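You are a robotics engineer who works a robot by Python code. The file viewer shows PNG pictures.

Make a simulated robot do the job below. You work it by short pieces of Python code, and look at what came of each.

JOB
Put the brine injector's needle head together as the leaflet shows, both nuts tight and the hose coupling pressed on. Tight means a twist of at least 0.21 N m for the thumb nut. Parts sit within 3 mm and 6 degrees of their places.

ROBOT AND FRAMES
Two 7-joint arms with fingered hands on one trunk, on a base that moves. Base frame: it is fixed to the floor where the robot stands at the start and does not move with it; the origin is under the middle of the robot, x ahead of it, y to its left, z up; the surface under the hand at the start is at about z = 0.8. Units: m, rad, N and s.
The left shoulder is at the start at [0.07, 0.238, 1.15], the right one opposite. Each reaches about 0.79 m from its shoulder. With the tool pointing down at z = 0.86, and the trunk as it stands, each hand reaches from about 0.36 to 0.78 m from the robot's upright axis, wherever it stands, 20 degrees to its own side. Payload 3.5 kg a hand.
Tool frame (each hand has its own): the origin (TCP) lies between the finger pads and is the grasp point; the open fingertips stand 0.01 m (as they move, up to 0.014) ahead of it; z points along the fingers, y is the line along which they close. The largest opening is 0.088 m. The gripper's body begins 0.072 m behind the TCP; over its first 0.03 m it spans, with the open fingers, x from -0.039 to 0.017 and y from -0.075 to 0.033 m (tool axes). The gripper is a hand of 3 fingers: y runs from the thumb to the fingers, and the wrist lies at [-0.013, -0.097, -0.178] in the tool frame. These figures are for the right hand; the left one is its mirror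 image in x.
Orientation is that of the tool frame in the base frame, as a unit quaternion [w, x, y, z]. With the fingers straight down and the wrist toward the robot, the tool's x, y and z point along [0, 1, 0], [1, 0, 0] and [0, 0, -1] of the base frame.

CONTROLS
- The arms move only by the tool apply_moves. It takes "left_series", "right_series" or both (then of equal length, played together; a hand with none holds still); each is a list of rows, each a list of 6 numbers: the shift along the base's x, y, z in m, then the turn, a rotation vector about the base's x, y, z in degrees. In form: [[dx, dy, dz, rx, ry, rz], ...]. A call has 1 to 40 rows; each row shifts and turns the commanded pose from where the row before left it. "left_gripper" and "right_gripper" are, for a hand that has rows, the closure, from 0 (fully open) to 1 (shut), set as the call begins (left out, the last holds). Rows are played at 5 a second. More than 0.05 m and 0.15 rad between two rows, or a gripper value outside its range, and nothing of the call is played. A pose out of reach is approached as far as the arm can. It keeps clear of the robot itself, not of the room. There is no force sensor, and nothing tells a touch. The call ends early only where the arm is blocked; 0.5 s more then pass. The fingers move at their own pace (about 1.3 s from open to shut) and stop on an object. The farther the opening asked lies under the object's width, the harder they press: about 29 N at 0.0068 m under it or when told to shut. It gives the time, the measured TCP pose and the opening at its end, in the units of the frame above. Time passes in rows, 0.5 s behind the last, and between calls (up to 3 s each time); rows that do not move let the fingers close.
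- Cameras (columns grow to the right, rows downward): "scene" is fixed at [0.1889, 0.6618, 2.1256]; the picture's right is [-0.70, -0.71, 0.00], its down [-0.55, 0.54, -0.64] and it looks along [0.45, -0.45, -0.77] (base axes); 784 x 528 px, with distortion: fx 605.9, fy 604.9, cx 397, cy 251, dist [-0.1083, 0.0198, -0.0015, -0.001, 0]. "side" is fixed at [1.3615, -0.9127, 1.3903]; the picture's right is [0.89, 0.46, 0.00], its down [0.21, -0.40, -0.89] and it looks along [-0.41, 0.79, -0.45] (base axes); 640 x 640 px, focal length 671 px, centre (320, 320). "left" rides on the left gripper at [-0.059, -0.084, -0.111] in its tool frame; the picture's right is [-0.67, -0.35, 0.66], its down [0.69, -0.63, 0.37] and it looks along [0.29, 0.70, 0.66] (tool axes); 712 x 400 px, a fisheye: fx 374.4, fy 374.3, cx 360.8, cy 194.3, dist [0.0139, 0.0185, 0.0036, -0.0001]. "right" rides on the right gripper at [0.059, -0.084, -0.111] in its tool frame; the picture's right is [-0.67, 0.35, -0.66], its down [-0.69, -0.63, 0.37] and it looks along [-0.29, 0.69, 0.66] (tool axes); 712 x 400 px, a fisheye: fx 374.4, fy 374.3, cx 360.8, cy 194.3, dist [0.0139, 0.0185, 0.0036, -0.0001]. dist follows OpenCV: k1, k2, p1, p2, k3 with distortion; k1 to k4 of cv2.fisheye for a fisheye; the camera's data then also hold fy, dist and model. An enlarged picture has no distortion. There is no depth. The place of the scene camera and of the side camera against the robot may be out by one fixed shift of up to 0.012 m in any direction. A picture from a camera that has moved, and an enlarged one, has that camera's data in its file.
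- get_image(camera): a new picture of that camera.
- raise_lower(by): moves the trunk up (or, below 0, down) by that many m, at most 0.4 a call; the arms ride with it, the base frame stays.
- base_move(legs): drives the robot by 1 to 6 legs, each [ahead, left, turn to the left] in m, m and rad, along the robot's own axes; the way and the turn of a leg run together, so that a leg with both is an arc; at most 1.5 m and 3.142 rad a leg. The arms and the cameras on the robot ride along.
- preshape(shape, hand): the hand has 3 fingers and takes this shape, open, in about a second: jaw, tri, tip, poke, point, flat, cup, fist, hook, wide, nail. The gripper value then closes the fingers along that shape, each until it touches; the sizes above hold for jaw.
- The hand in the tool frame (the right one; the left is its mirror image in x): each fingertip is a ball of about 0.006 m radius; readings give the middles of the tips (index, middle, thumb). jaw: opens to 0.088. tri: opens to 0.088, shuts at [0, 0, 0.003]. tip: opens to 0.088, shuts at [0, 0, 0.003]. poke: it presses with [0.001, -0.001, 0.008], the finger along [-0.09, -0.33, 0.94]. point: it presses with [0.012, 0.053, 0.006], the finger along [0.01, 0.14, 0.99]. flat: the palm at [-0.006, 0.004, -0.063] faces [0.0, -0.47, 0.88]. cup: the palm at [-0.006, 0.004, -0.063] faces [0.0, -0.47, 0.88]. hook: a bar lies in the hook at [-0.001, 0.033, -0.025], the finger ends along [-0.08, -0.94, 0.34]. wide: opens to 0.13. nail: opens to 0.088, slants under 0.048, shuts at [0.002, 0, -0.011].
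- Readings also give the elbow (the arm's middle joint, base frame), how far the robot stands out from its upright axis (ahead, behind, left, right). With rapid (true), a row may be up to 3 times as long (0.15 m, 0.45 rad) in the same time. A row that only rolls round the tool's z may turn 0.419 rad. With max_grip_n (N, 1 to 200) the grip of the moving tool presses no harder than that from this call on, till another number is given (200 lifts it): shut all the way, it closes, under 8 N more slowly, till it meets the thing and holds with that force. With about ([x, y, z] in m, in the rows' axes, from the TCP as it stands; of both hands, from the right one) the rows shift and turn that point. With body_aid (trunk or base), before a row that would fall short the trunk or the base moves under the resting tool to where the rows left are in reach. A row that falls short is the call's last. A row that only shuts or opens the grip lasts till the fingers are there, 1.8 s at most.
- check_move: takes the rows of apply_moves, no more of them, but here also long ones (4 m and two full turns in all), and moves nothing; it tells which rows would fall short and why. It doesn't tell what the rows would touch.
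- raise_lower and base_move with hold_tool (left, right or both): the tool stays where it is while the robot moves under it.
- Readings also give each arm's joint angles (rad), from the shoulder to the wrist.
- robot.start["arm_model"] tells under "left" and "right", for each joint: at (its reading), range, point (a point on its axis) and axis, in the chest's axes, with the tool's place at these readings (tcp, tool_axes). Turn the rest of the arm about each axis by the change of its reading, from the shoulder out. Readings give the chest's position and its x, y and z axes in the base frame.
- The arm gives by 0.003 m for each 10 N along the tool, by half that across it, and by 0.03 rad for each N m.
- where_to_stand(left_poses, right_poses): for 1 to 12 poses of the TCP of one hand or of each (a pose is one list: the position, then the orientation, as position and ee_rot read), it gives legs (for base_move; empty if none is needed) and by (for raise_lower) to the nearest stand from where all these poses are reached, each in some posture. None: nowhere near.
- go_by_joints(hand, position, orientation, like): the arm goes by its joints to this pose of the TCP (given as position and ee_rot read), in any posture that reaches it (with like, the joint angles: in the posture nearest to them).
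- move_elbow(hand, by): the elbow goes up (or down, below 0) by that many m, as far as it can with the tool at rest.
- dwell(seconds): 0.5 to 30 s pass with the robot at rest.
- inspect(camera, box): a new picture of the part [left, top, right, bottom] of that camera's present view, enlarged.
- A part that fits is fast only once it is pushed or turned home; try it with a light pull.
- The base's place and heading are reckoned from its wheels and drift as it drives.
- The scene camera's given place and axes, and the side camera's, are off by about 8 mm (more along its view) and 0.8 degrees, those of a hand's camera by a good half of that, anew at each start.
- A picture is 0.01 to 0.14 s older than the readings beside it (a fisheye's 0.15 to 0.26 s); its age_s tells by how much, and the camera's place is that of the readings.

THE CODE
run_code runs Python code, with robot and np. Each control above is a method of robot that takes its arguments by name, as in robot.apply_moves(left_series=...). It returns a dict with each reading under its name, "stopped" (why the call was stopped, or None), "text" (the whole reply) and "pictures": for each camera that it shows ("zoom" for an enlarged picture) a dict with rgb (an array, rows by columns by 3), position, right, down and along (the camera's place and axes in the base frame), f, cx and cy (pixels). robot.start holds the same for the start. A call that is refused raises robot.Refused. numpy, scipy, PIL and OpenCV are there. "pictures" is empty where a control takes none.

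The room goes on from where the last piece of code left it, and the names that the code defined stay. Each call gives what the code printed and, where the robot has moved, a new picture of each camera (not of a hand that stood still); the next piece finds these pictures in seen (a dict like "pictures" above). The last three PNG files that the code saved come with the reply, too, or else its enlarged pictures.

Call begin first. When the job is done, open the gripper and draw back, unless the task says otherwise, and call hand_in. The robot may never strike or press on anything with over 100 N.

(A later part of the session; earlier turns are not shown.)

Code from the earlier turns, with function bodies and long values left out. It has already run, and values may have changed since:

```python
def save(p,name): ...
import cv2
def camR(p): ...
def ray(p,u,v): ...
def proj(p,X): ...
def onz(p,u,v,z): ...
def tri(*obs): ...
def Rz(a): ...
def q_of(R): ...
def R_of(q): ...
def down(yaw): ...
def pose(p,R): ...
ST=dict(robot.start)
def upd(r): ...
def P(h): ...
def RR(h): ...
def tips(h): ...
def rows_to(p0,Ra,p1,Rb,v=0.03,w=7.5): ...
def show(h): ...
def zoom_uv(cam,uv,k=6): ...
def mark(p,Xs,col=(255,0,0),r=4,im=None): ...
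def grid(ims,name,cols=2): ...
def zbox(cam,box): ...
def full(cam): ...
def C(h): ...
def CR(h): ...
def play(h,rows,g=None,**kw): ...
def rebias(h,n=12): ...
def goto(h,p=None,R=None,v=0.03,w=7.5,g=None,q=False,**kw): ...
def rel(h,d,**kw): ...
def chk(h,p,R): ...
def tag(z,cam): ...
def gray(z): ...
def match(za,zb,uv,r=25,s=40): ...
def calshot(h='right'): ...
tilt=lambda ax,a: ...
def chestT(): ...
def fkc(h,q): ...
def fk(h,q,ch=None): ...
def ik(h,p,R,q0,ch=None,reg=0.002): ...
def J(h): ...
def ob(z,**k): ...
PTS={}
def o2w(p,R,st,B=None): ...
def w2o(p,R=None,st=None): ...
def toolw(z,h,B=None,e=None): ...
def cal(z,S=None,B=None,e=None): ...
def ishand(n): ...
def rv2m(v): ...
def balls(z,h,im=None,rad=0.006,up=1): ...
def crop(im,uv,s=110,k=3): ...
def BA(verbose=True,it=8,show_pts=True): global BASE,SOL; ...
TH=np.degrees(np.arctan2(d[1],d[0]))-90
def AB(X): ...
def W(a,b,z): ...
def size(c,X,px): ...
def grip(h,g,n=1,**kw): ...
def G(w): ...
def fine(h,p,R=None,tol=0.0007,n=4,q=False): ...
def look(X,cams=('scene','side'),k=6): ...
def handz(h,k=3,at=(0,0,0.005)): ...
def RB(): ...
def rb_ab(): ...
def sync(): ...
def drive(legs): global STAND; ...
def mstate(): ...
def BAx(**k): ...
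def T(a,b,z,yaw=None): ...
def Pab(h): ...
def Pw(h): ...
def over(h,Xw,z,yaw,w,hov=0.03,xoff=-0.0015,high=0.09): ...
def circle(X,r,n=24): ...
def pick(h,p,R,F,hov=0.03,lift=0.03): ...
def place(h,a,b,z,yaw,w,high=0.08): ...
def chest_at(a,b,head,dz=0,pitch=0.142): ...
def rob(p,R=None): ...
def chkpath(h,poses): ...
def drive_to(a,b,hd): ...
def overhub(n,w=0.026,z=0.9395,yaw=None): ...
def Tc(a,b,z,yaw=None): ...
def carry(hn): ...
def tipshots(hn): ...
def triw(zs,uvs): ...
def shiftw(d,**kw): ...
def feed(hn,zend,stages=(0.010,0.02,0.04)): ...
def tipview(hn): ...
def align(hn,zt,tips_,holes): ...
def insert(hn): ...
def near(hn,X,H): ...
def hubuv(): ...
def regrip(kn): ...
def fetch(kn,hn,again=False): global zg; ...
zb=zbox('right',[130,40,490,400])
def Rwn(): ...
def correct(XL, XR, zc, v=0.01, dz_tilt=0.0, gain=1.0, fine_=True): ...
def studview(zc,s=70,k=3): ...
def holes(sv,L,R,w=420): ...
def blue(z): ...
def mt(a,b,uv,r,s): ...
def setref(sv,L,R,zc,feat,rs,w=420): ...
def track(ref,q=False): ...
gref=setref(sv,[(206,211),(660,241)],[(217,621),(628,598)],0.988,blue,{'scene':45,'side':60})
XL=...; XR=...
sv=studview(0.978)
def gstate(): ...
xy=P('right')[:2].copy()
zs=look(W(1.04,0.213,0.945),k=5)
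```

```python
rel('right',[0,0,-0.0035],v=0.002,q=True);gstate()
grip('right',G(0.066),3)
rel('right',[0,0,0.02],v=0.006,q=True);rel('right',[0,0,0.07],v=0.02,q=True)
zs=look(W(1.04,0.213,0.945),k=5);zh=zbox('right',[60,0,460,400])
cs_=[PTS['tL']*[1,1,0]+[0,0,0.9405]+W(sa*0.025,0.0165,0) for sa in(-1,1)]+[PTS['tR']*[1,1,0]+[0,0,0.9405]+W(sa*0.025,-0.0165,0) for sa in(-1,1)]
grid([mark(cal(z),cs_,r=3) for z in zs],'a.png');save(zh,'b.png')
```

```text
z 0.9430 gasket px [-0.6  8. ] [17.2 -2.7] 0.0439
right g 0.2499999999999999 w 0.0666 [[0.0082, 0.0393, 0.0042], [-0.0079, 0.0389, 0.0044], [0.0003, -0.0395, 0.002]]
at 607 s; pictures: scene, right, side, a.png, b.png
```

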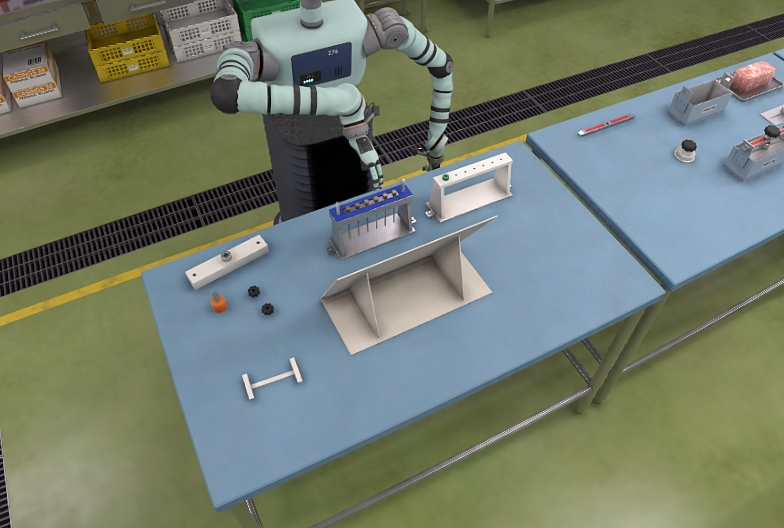

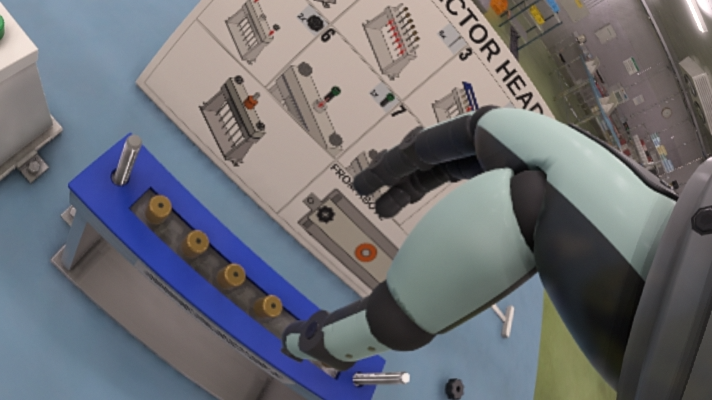

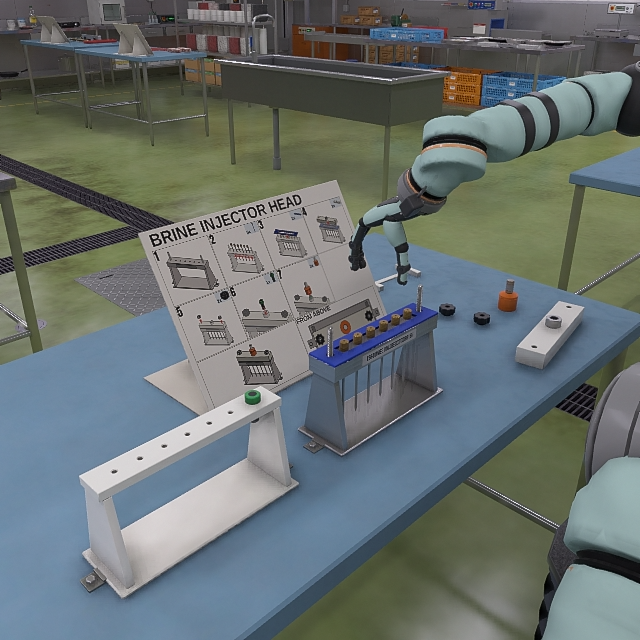

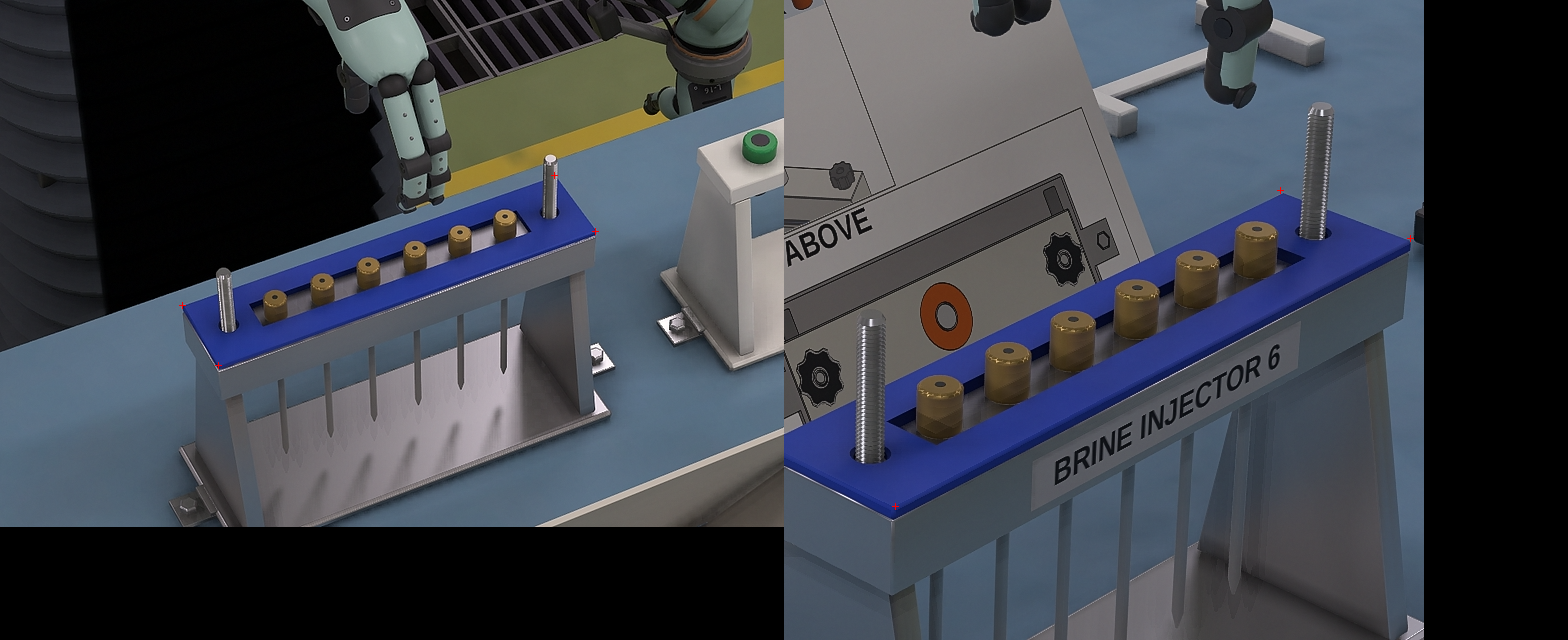

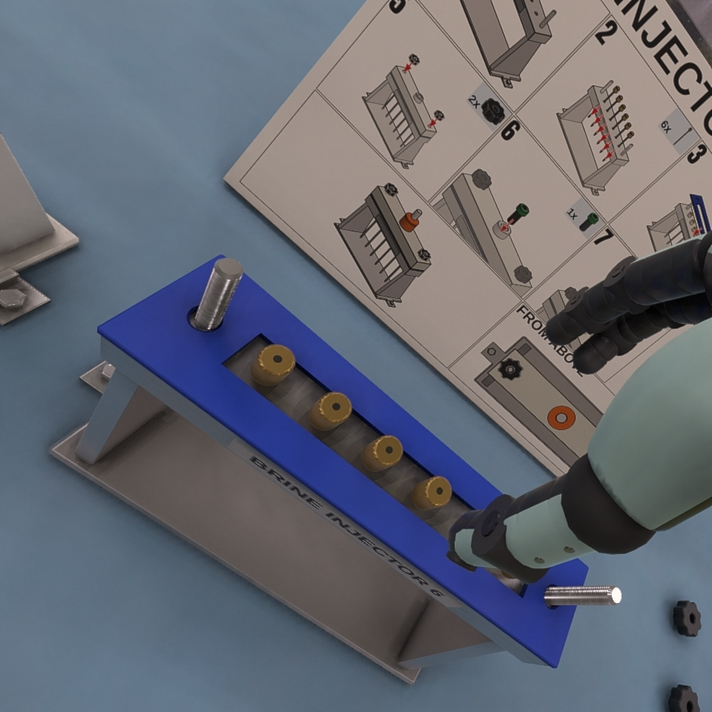

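```python
ob(zh,tR=(229,267),tL=(615,595),nB=(692,618))
BAx(verbose=False)
mc=(PTS['m2L']+PTS['m2R'])/2;d=AB(PTS['m2L']-PTS['m2R']);my=180+np.degrees(np.arctan2(-d[0],d[1]));print(AB(mc),my)
path=[T(1.08,0.45,1.02,182),T(1.122,0.618,0.93,my),T(1.122,0.618,0.823,my)]
t=chkpath('right',path);print(t)
if t.startswith('every'):
    goto('right',*path[0])
    pg,Rg=over('right',mc,0.823,my,0.07,xoff=0);show('right')
    zh=zbox('right',[130,40,490,400]);zs=look(mc+[0,0,0.06])
    grid([mark(cal(zh),[PTS['m2L'],PTS['m2R'],PTS['m2C']])],'a.png',1);grid(zs,'b.png')
```

```text
rms px 0.5300837462520589 pose rms [0.4025 0.3115 0.3592 0.8065 0.5907 1.1347]
  out right 7 n2 [460. 492.] [1.2283 2.4111]
  out side 15 sA [321. 261.] [ 1.1043 -3.4136]
BASE 6 [-31.5935 -28.1866 -11.9105] sd [2.  1.4 2.9]
BASE 7 [-32.5747 -23.4378 -11.1757] sd [1.7 1.6 2.9]
BASE 11 [-76.7143  -3.7512 -27.1945] sd [1.2 1.4 1.7]
BASE 15 [-36.3581 -29.2468   6.1473] sd [1.5 1.6 2.5]
BASE 19 [-53.5933  -4.9919 -22.9922] sd [1.4 1.7 2.6]
[1.1212 0.6186 0.8315] 189.54233117079963
right hand would fall short: row 2 (row 2: joint 7 at its end (1 is at the shoulder); short by 0.008 m and 0.0 rad; another posture of the arm reaches the last pose; with body_aid the robot looks for a place from which the rows are in reach)
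right fingertips at the last pose, as now bent (base frame): [[1.257, 0.241, 0.818], [1.259, 0.256, 0.818], [1.337, 0.239, 0.82]]
at 607 s; pictures: scene, side
```

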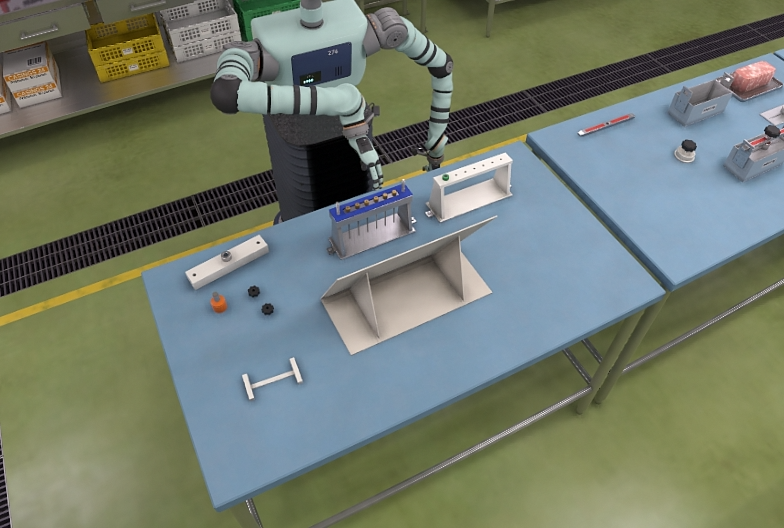

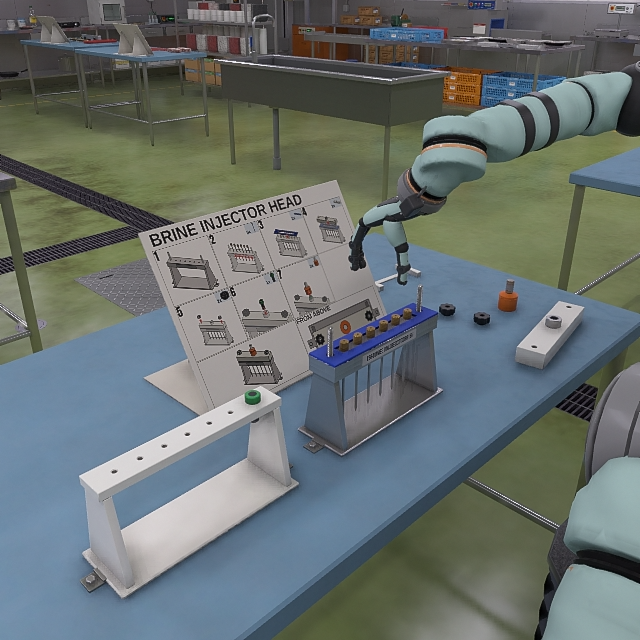

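```python
show('right')
for path in([T(1.08,0.45,1.02,178),T(1.122,0.618,0.89,178),T(1.122,0.618,0.86,my),T(1.122,0.618,0.823,my)],
            [T(1.08,0.45,1.02,178),T(1.122,0.618,0.89,178),T(1.122,0.618,0.86,my),T(1.122,0.618,0.823,my),T(1.122,0.618,0.86,my),T(1.12,0.56,0.92,175),T(1.08,0.47,1.04,175),T(1.04,0.213,1.04,180),T(1.04,0.213,0.96,180)]):
    print(chkpath('right',path).split('\n')[0])
a,b,hd=rb_ab()
for dz in(0,0.06,0.12):
    ch=chest_at(a,b,hd,dz)
    for z in(0.823,0.9):
        q,e=ik('right',np.r_[mc[:2],z],down(my+TH),J('right'),ch);print(dz,z,np.round(q,2),round(e,4))
```

```text
right p [ 1.1058 -0.1212  1.0324] z [ 0.0048 -0.0064 -1.    ] yaw 163.2 w 0.066 j [1.936, 0.813, -1.527, 1.773, -2.353, 1.499, -2.117] t 606.5
every row is in reach
every row is in reach
0 0.823 [ 1.54  1.59 -2.14  1.74 -2.12  0.14 -2.4 ] 0.0001
0 0.9 [ 1.65  1.76 -2.02  1.84 -1.7   0.4  -2.97] 0.0007
0.06 0.823 [ 1.14  1.49 -1.79  1.62 -2.42  0.13 -2.18] 0.0
0.06 0.9 [ 1.41  1.65 -1.93  1.77 -1.9   0.24 -2.72] 0.0001
0.12 0.823 [ 0.9   1.35 -1.58  1.45 -2.5   0.11 -2.17] 0.0001
0.12 0.9 [ 1.24  1.53 -1.88  1.66 -2.37  0.13 -2.2 ] 0.0
at 607 s; pictures: scene, side
```

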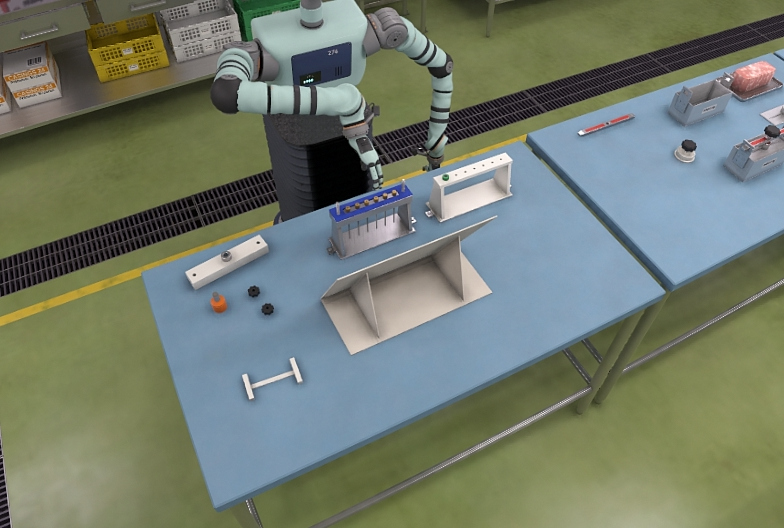

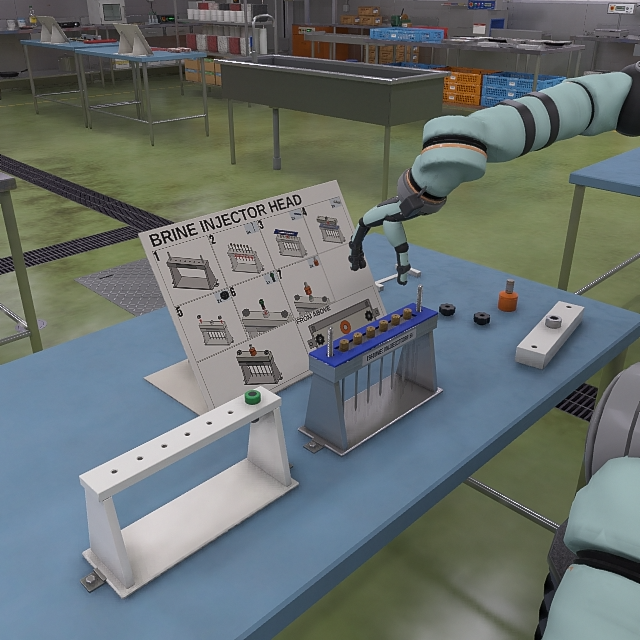

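```python
rel('right',[0,0,0.02],q=True)
drive_to(1.60,0.33,178.5)
path=[T(1.12,0.56,1.0,182),T(1.122,0.618,0.93,my),T(1.122,0.618,0.823,my)]
t=chkpath('right',path);print(t);assert t.startswith('every')
z0=zbox('right',[0,0,400,400])
goto('right',*path[0]);goto('right',*path[1],g=G(0.07));show('right');upd(robot.dwell(seconds=0.5))
zh=zbox('right',[100,0,500,400]);zs=look(Pw('right')+[0,0,0.06])
grid([z0,zh],'a.png');grid(zs,'b.png')
```

```text
robot [ 1.6795 -0.1616  2.832 ] ab [  1.6034   0.3366 178.6944] out [0.607, 0.264, 0.531, 0.382] w 0.0706 0.066 t 609.1 | 
every row is in reach
right fingertips at the last pose, as now bent (base frame): [[1.257, 0.239, 0.818], [1.259, 0.255, 0.818], [1.336, 0.238, 0.82]]
right at [1.2777 0.1876 1.0004] err mm [-1.4 -1.8  0.4] deg [-0.09 -0.07  0.05] w 0.066
right at [1.2964 0.2417 0.9284] err mm [-1.  -2.8 -1.6] deg [ 0.15 -0.17  0.08] w 0.0699
right p [1.2964 0.2417 0.9284] z [ 0.003   0.0027 -1.    ] yaw 173.2 w 0.0699 j [1.55, 1.539, -1.614, 2.171, -2.412, 0.929, -2.286] t 612.8
at 613 s; pictures: scene, right, left, side, a.png, b.png
```

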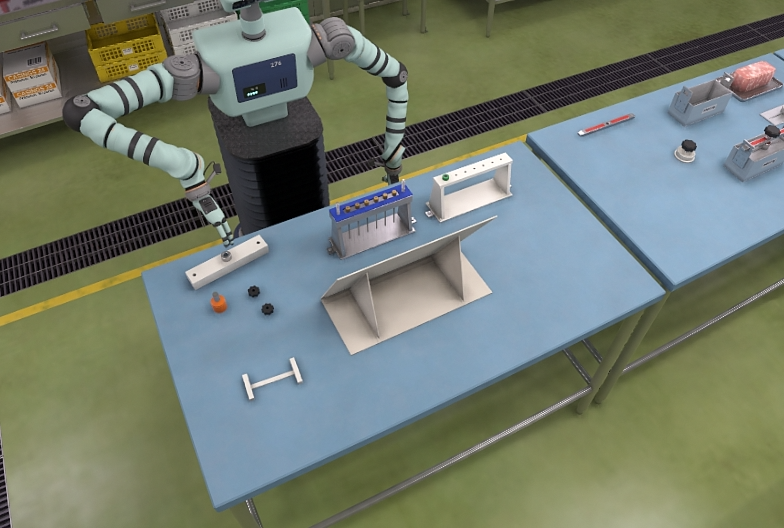

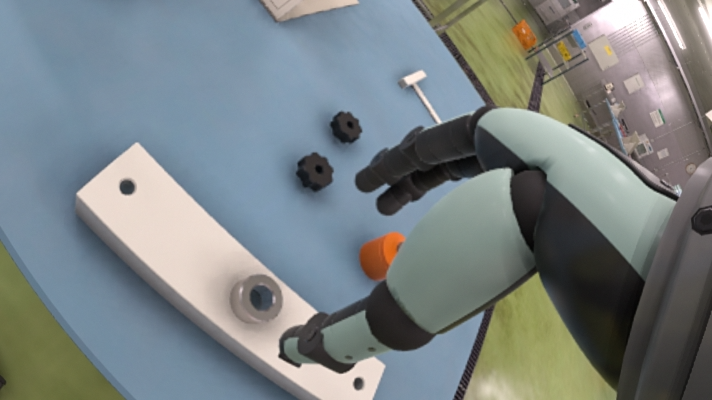

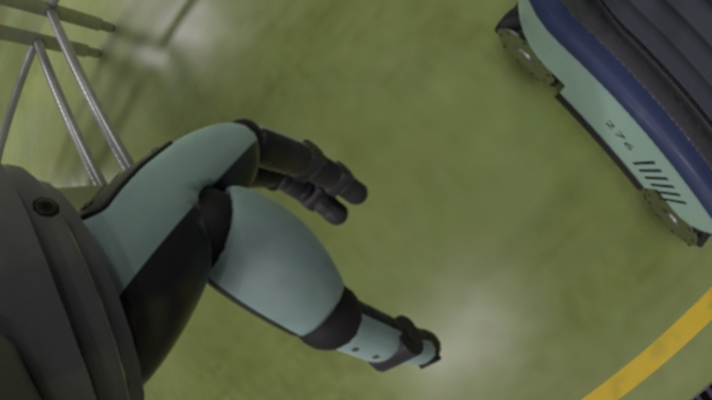

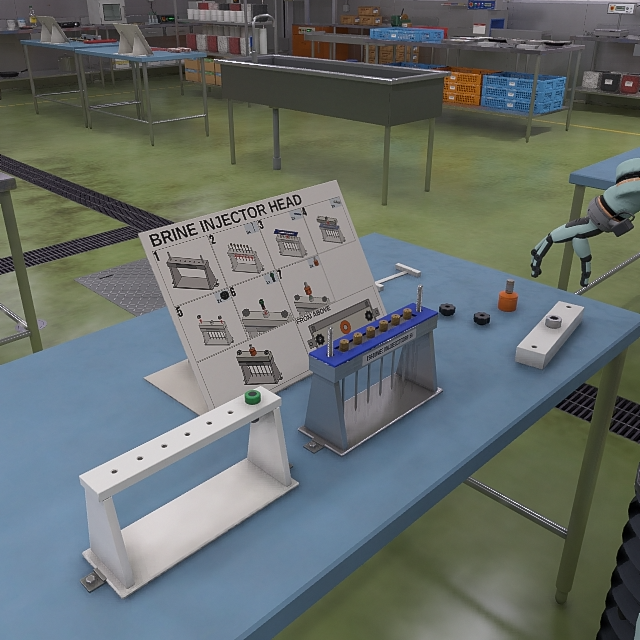

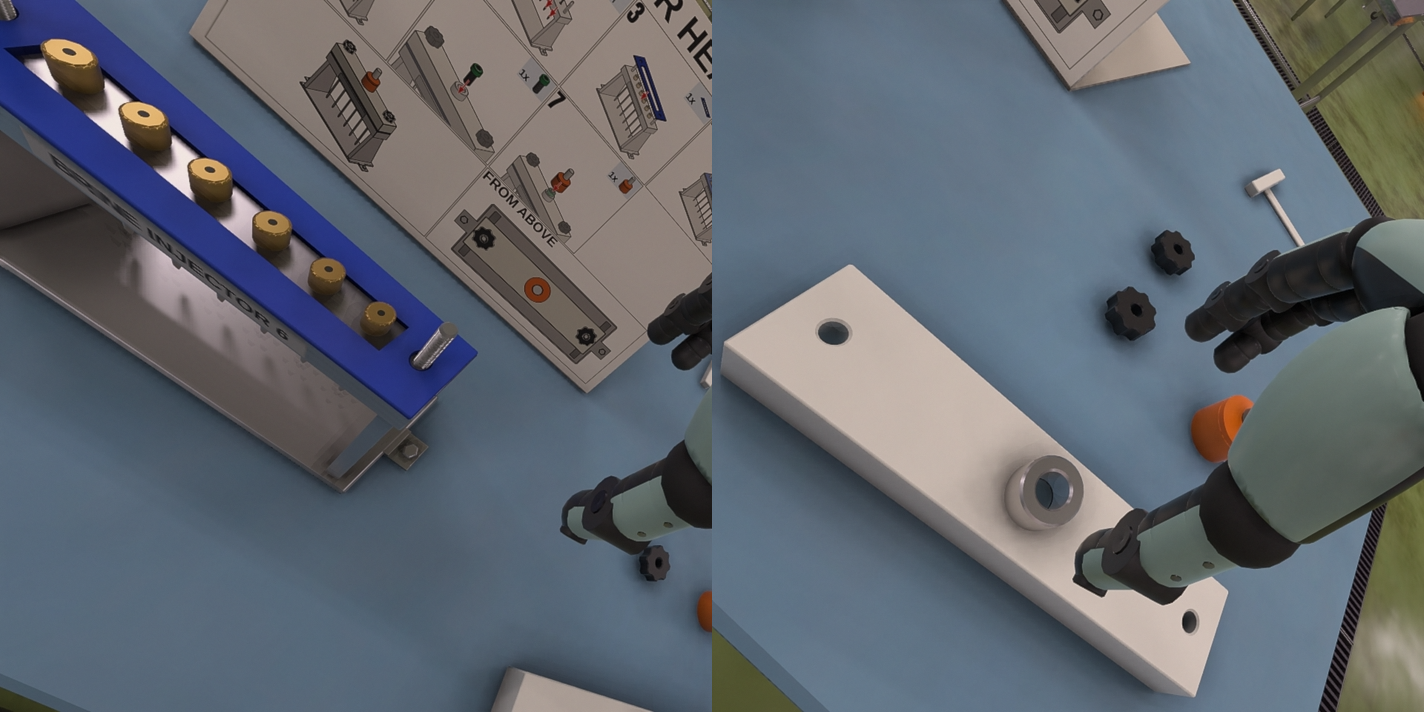

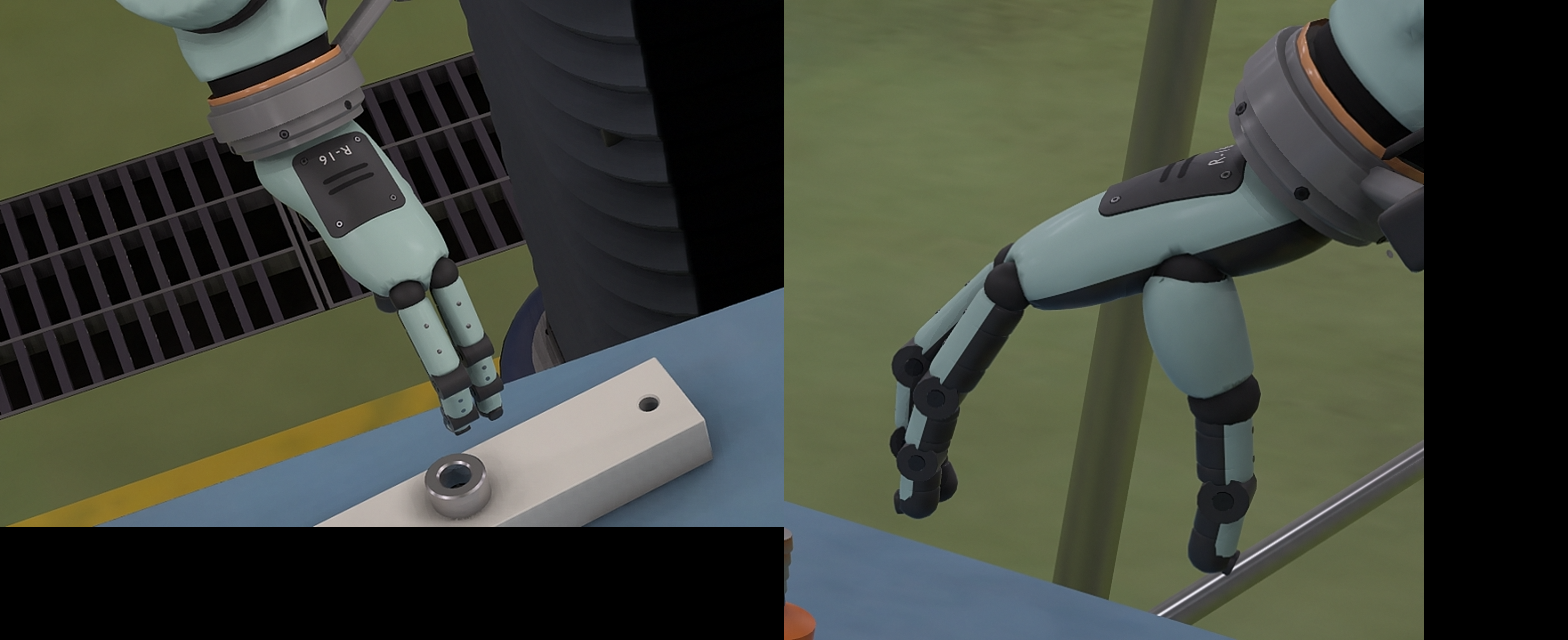

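```python
ob(z0,tL=(450,330),nA=(658,562));ob(zh,m2R=(122,331),m2L=(479,621),m2C=(343,490),nA=(425,311),nB=(465,249),lL=(478,63))
ob(zs[0],sB=(339,224),sA=(393,197),sC=(357,139),sD=(304,160),m2R=(649,402),m2C=(455,474));ob(zs[1],sA=(331,199),sC=(441,174))
BAx(verbose=False)
mc=(PTS['m2L']+PTS['m2R'])/2;d=AB(PTS['m2L']-PTS['m2R']);my=180+np.degrees(np.arctan2(-d[0],d[1]))
pg,Rg=over('right',mc,0.825,my,0.07,xoff=0)
rel('right',[0,0,-0.03],v=0.008,q=True);fine('right',pg,Rg)
grip('right',G(0.040),4,max_grip_n=200);zgm=P('right')[2]
MB=[130,40,490,400]
za=zbox('right',MB)
rel('right',[0,0,0.02],v=0.005)
zb=zbox('right',MB);grid([za,zb],'a.png')
c=cal(za);uvm=[proj(c,PTS['m2R']),proj(c,PTS['m2L'])];print(uvm)
def mstate():
    z=zbox('right',MB);print('man px',np.round(match(za,z,uvm[0],r=35,s=35)[0],1),np.round(match(za,z,uvm[1],r=22,s=30)[0],1),ST['right_width'],np.round(np.array(ST['right_fingertips'])*1e3,1).tolist())
for i in range(6):
    mstate();upd(robot.dwell(seconds=1.0))
```

```text
rms px 0.5428169205341261 pose rms [0.4045 0.3884 0.4064 0.8117 0.6071 1.102 ]
  out scene 0 lR [478.  93.] [-0.0919 -2.6316]
  out right 7 n2 [460. 492.] [1.1258 2.441 ]
  out side 15 sA [321. 261.] [ 1.1019 -3.5126]
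BASE 6 [-31.948  -28.6756 -11.9855] sd [2.  1.4 2.9]
BASE 7 [-32.701  -24.048  -11.6803] sd [1.7 1.6 2.8]
BASE 11 [-77.3263  -3.6452 -27.4172] sd [1.2 1.4 1.7]
BASE 15 [-36.593  -29.6459   5.7442] sd [1.5 1.6 2.4]
BASE 19 [-54.2441  -4.989  -23.3128] sd [1.3 1.6 2.6]
BASE 20 [-50.6492  -9.0594 -20.8597] sd [1.4 1.7 2.4]
fine right [-0.3 -0.1 -0.5] iters 1
fine right [-0.4  0.3 -0.7] iters 1
right g 0.5454545454545454 w 0.0439 [[0.0075, 0.0276, 0.0032], [-0.0067, 0.0277, 0.0025], [0.0001, -0.0293, 0.0019]]
right at [1.298  0.2483 0.8451] err mm [-1.2 -1.3  0.1] deg [-0.23  0.26  0.18] w 0.0429
[array([127.3011,  52.6437]), array([702.1973, 613.6859])]
man px [-0.3 -0.7] [-4.9  1.2] 0.0429 [[7.5, 27.6, 3.2], [-7.0, 28.4, 4.3], [0.4, -28.7, 3.0]]
man px [ 1.4 -2.2] [-6.1  1.2] 0.0429 [[7.5, 27.6, 3.2], [-7.0, 28.4, 4.3], [0.4, -28.7, 3.0]]
man px [ 1.  -1.9] [-5.8  1. ] 0.0429 [[7.5, 27.6, 3.2], [-7.0, 28.4, 4.3], [0.4, -28.7, 3.0]]
man px [ 1.2 -2. ] [-5.9  1. ] 0.0433 [[7.8, 28.3, 3.6], [-7.8, 27.6, 3.0], [0.4, -28.7, 3.0]]
man px [-8.7  5.2] [-1.6 -8. ] 0.0427 [[7.8, 28.3, 3.6], [-8.4, 28.0, 3.9], [0.4, -28.7, 3.0]]
man px [-4.9  1.2] [-4.1 -2.3] 0.0428 [[7.8, 28.3, 3.6], [-8.4, 28.0, 3.9], [0.4, -28.7, 3.0]]
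at 627 s; pictures: scene, right, side, a.png
```

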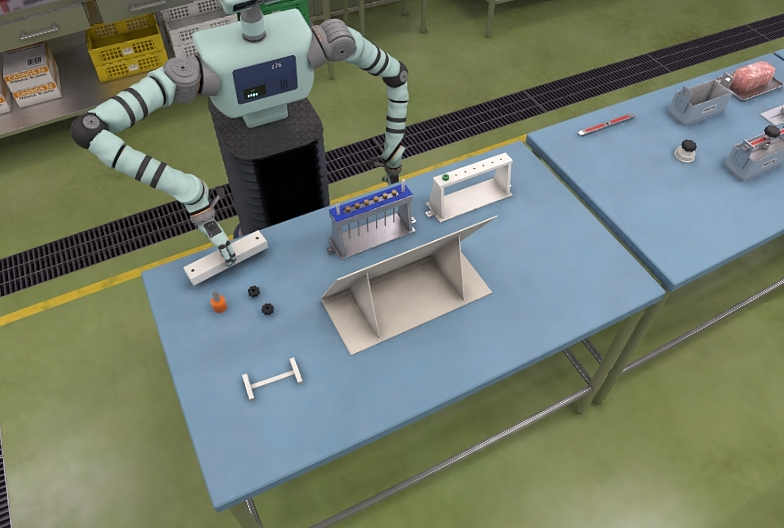

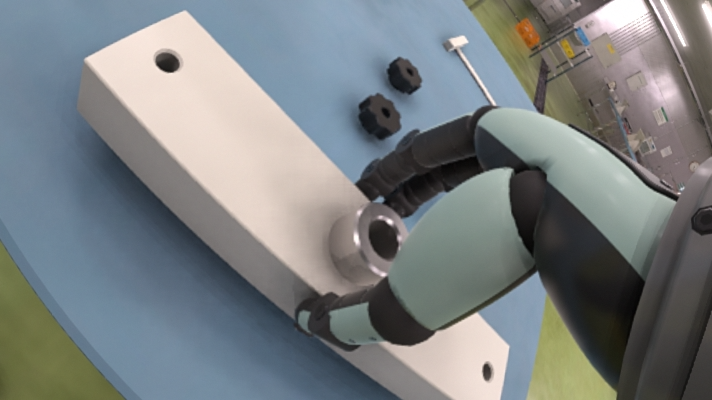

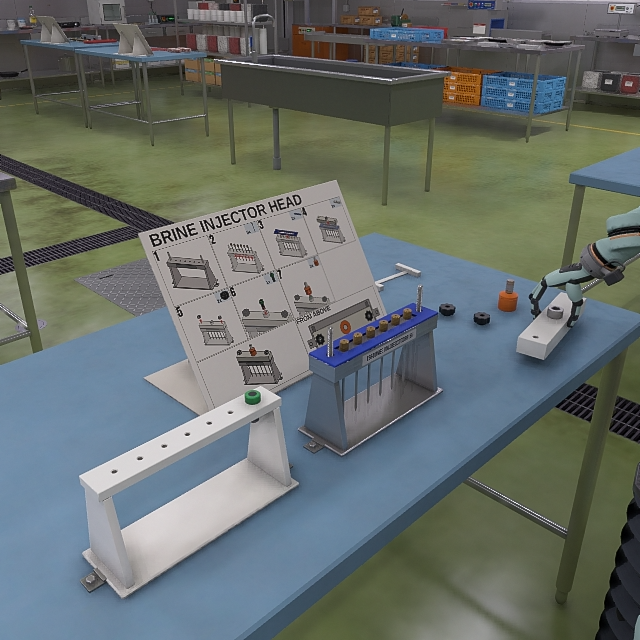

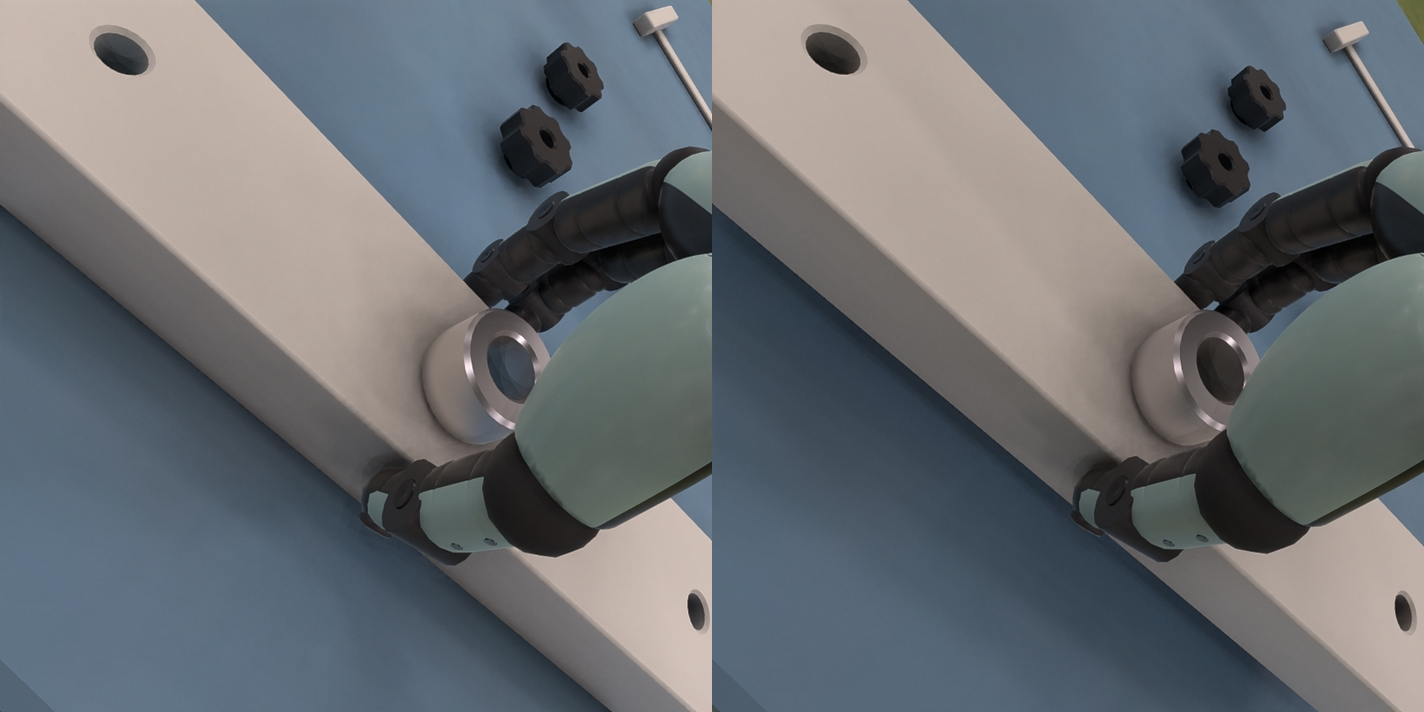

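```python
path=[T(1.11,0.60,1.04,182),T(1.0408,0.2133,1.04,180),T(1.0408,0.2133,1.012,180)]
t=chkpath('right',path+[T(1.0408,0.2133,0.962,180)]);print(t);assert t.startswith('every')
goto('right',*path[0],v=0.02);mstate();assert ST['right_width']>0.038
goto('right',*path[1],v=0.02);mstate()
goto('right',*path[2],v=0.006);fine('right',*path[2],tol=0.001,n=3);upd(robot.dwell(seconds=0.5));mstate();show('right')
sv=studview(1.018)
grid([sv['scene','tR'],sv['side','tR']],'b.png')
```

```text
every row is in reach
right fingertips at the last pose, as now bent (base frame): [[1.076, -0.119, 0.959], [1.08, -0.103, 0.958], [1.133, -0.127, 0.959]]
right at [1.2815 0.2309 1.0397] err mm [-0.9 -3.  -0.3] deg [-0.09 -0.07  0.01] w 0.0431
man px [-1.4  6.2] [-1.8  1.4] 0.0431 [[7.8, 28.3, 3.6], [-8.4, 28.0, 3.9], [0.4, -28.7, 3.0]]
right at [ 1.1038 -0.1189  1.0386] err mm [-2.1 -1.8 -1.4] deg [ 0.07 -0.09  0.39] w 0.0426
man px [-10.7  18. ] [ 0.  -3.8] 0.0426 [[7.8, 28.3, 3.6], [-7.5, 28.3, 4.5], [0.4, -28.7, 3.0]]
right at [ 1.1039 -0.1193  1.0107] err mm [-2.  -2.2 -1.3] deg [ 0.07 -0.09  0.39] w 0.0428
fine right [ 0.8 -0.6 -0.5] iters 1
man px [-9.9 15.7] [ 0.  -3.2] 0.0428 [[7.8, 28.3, 3.6], [-7.9, 27.2, 3.5], [0.4, -28.7, 3.0]]
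right p [ 1.1066 -0.1178  1.0115] z [ 0.0044  0.0008 -1.    ] yaw 163.3 w 0.0428 j [2.014, 0.251, -1.567, 1.203, -2.286, 1.484, -2.112] t 637.0
at 637 s; pictures: scene, right, side, a.png, b.png
```

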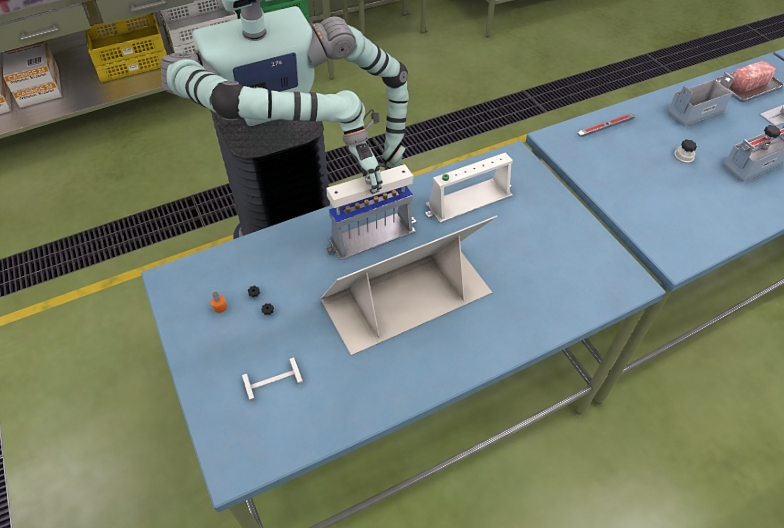

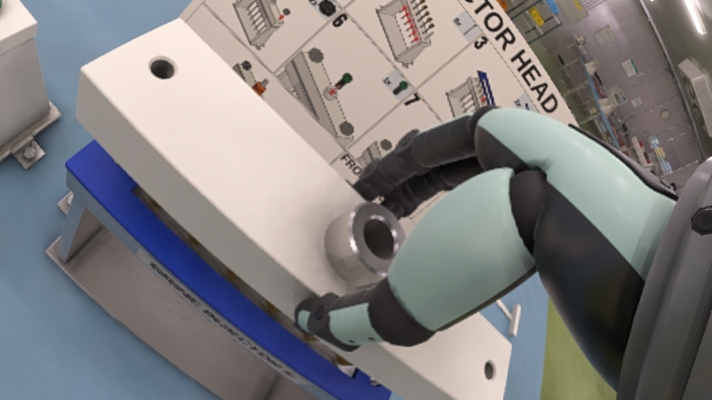

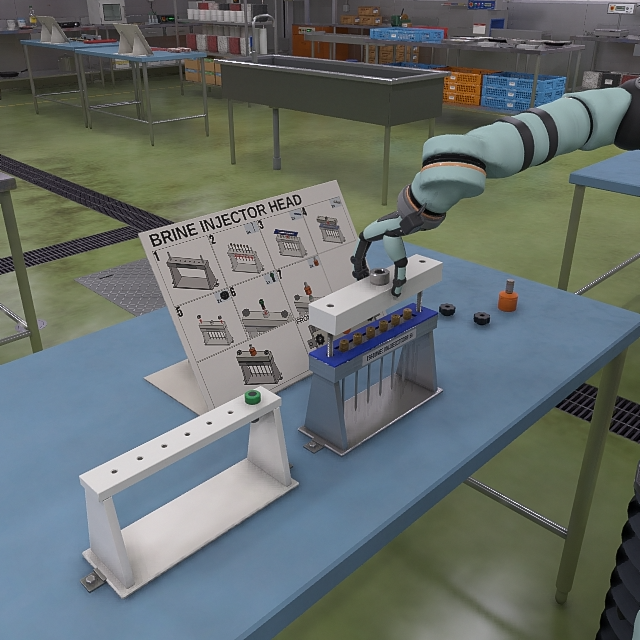

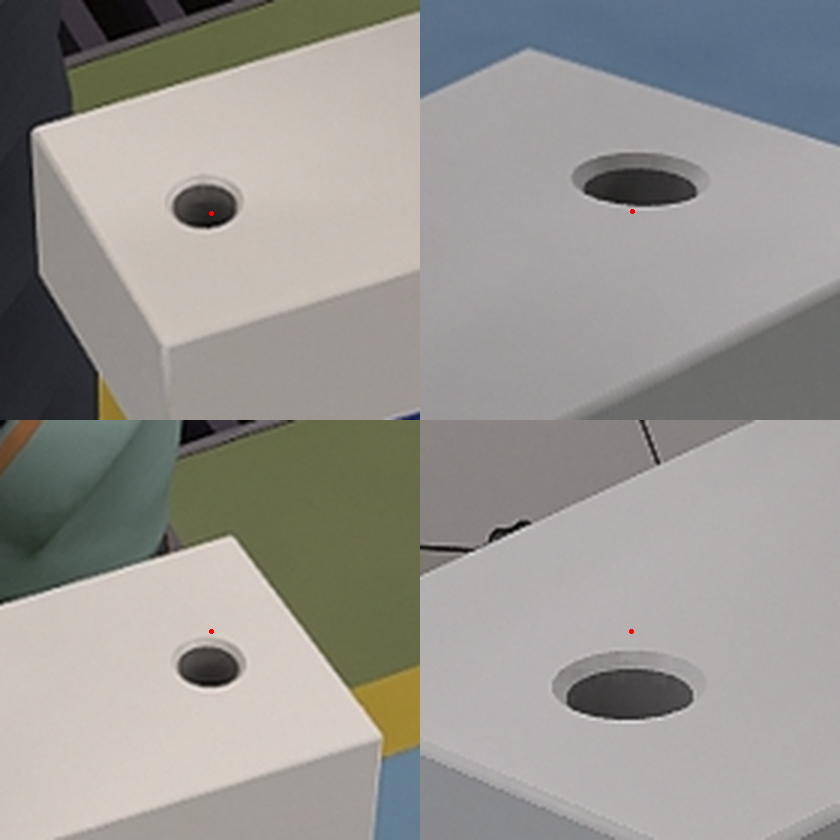

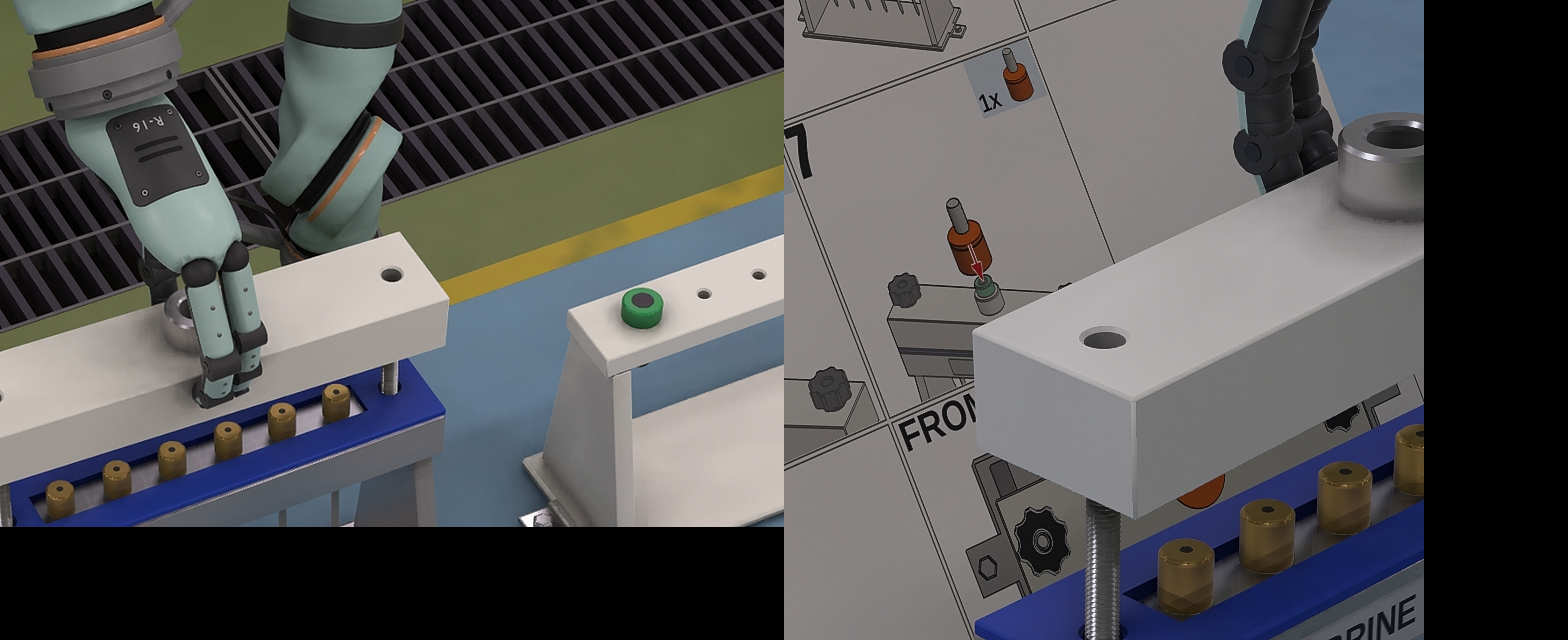

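```python
Lr,Rr=[(205,202),(641,180)],[(209,662),(629,686)]
XL,XR=holes(sv,Lr,Rr)
zz=[sv['scene','tR'],sv['side','tR']]
cf=triw(zz,[(449,298),(189,329)]);cn=triw(zz,[(401,232),(352,399)]);cb=triw(zz,[(446,346),(192,455)])
print(AB(cf[0]),AB(cn[0]),AB(cb[0]),cf[1],cn[1],cb[1])
v=AB(cn[0]-cf[0]);roll=np.degrees(np.arctan2(v[2],v[0]));print('roll (near edge up) deg',roll)
mref=setref(sv,Lr,Rr,1.018,gray,{'scene':19,'side':30})
correct(XL,XR,1.016,v=0.003,fine_=False)
for i in range(3):
    XL,XR=track(mref);upd(robot.dwell(seconds=0.7))
mstate()
```

```text
tL hole - stud top mm [ 0.1  0.8 39.1] [0.0, 0.0]
tR hole - stud top mm [-1.1  0.9 31.8] [0.0, 0.0]
[1.015  0.1001 1.0121] [1.0642 0.0994 1.012 ] [1.016  0.0999 0.9815] [0.0001, 0.0001] [0.0008, 0.0008] [0.0, 0.0]
roll (near edge up) deg -0.0798428649805655
shift [ 0.5 -1.1 -0.8] turn [-2.2  -0.    0.32]
 tL [-0.  1. 35.] e0.0 [0.99, 0.95] tR [-0.9  0.9 34.2] e0.0 [0.99, 0.97]
 tL [ 0.   0.9 34.9] e0.0 [0.99, 0.95] tR [-0.8  0.9 34.2] e0.0 [0.98, 0.97]
 tL [-0.   0.9 35. ] e0.0 [0.99, 0.95] tR [-0.9  0.9 34.2] e0.0 [0.98, 0.97]
man px [-10.3  16.2] [ 0.  -3.7] 0.0428 [[7.8, 28.3, 3.6], [-7.9, 27.2, 3.5], [0.4, -28.7, 3.0]]
at 640 s; pictures: scene, side, 934_zoom.png, 935_zoom.png, 937_zoom.png
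```

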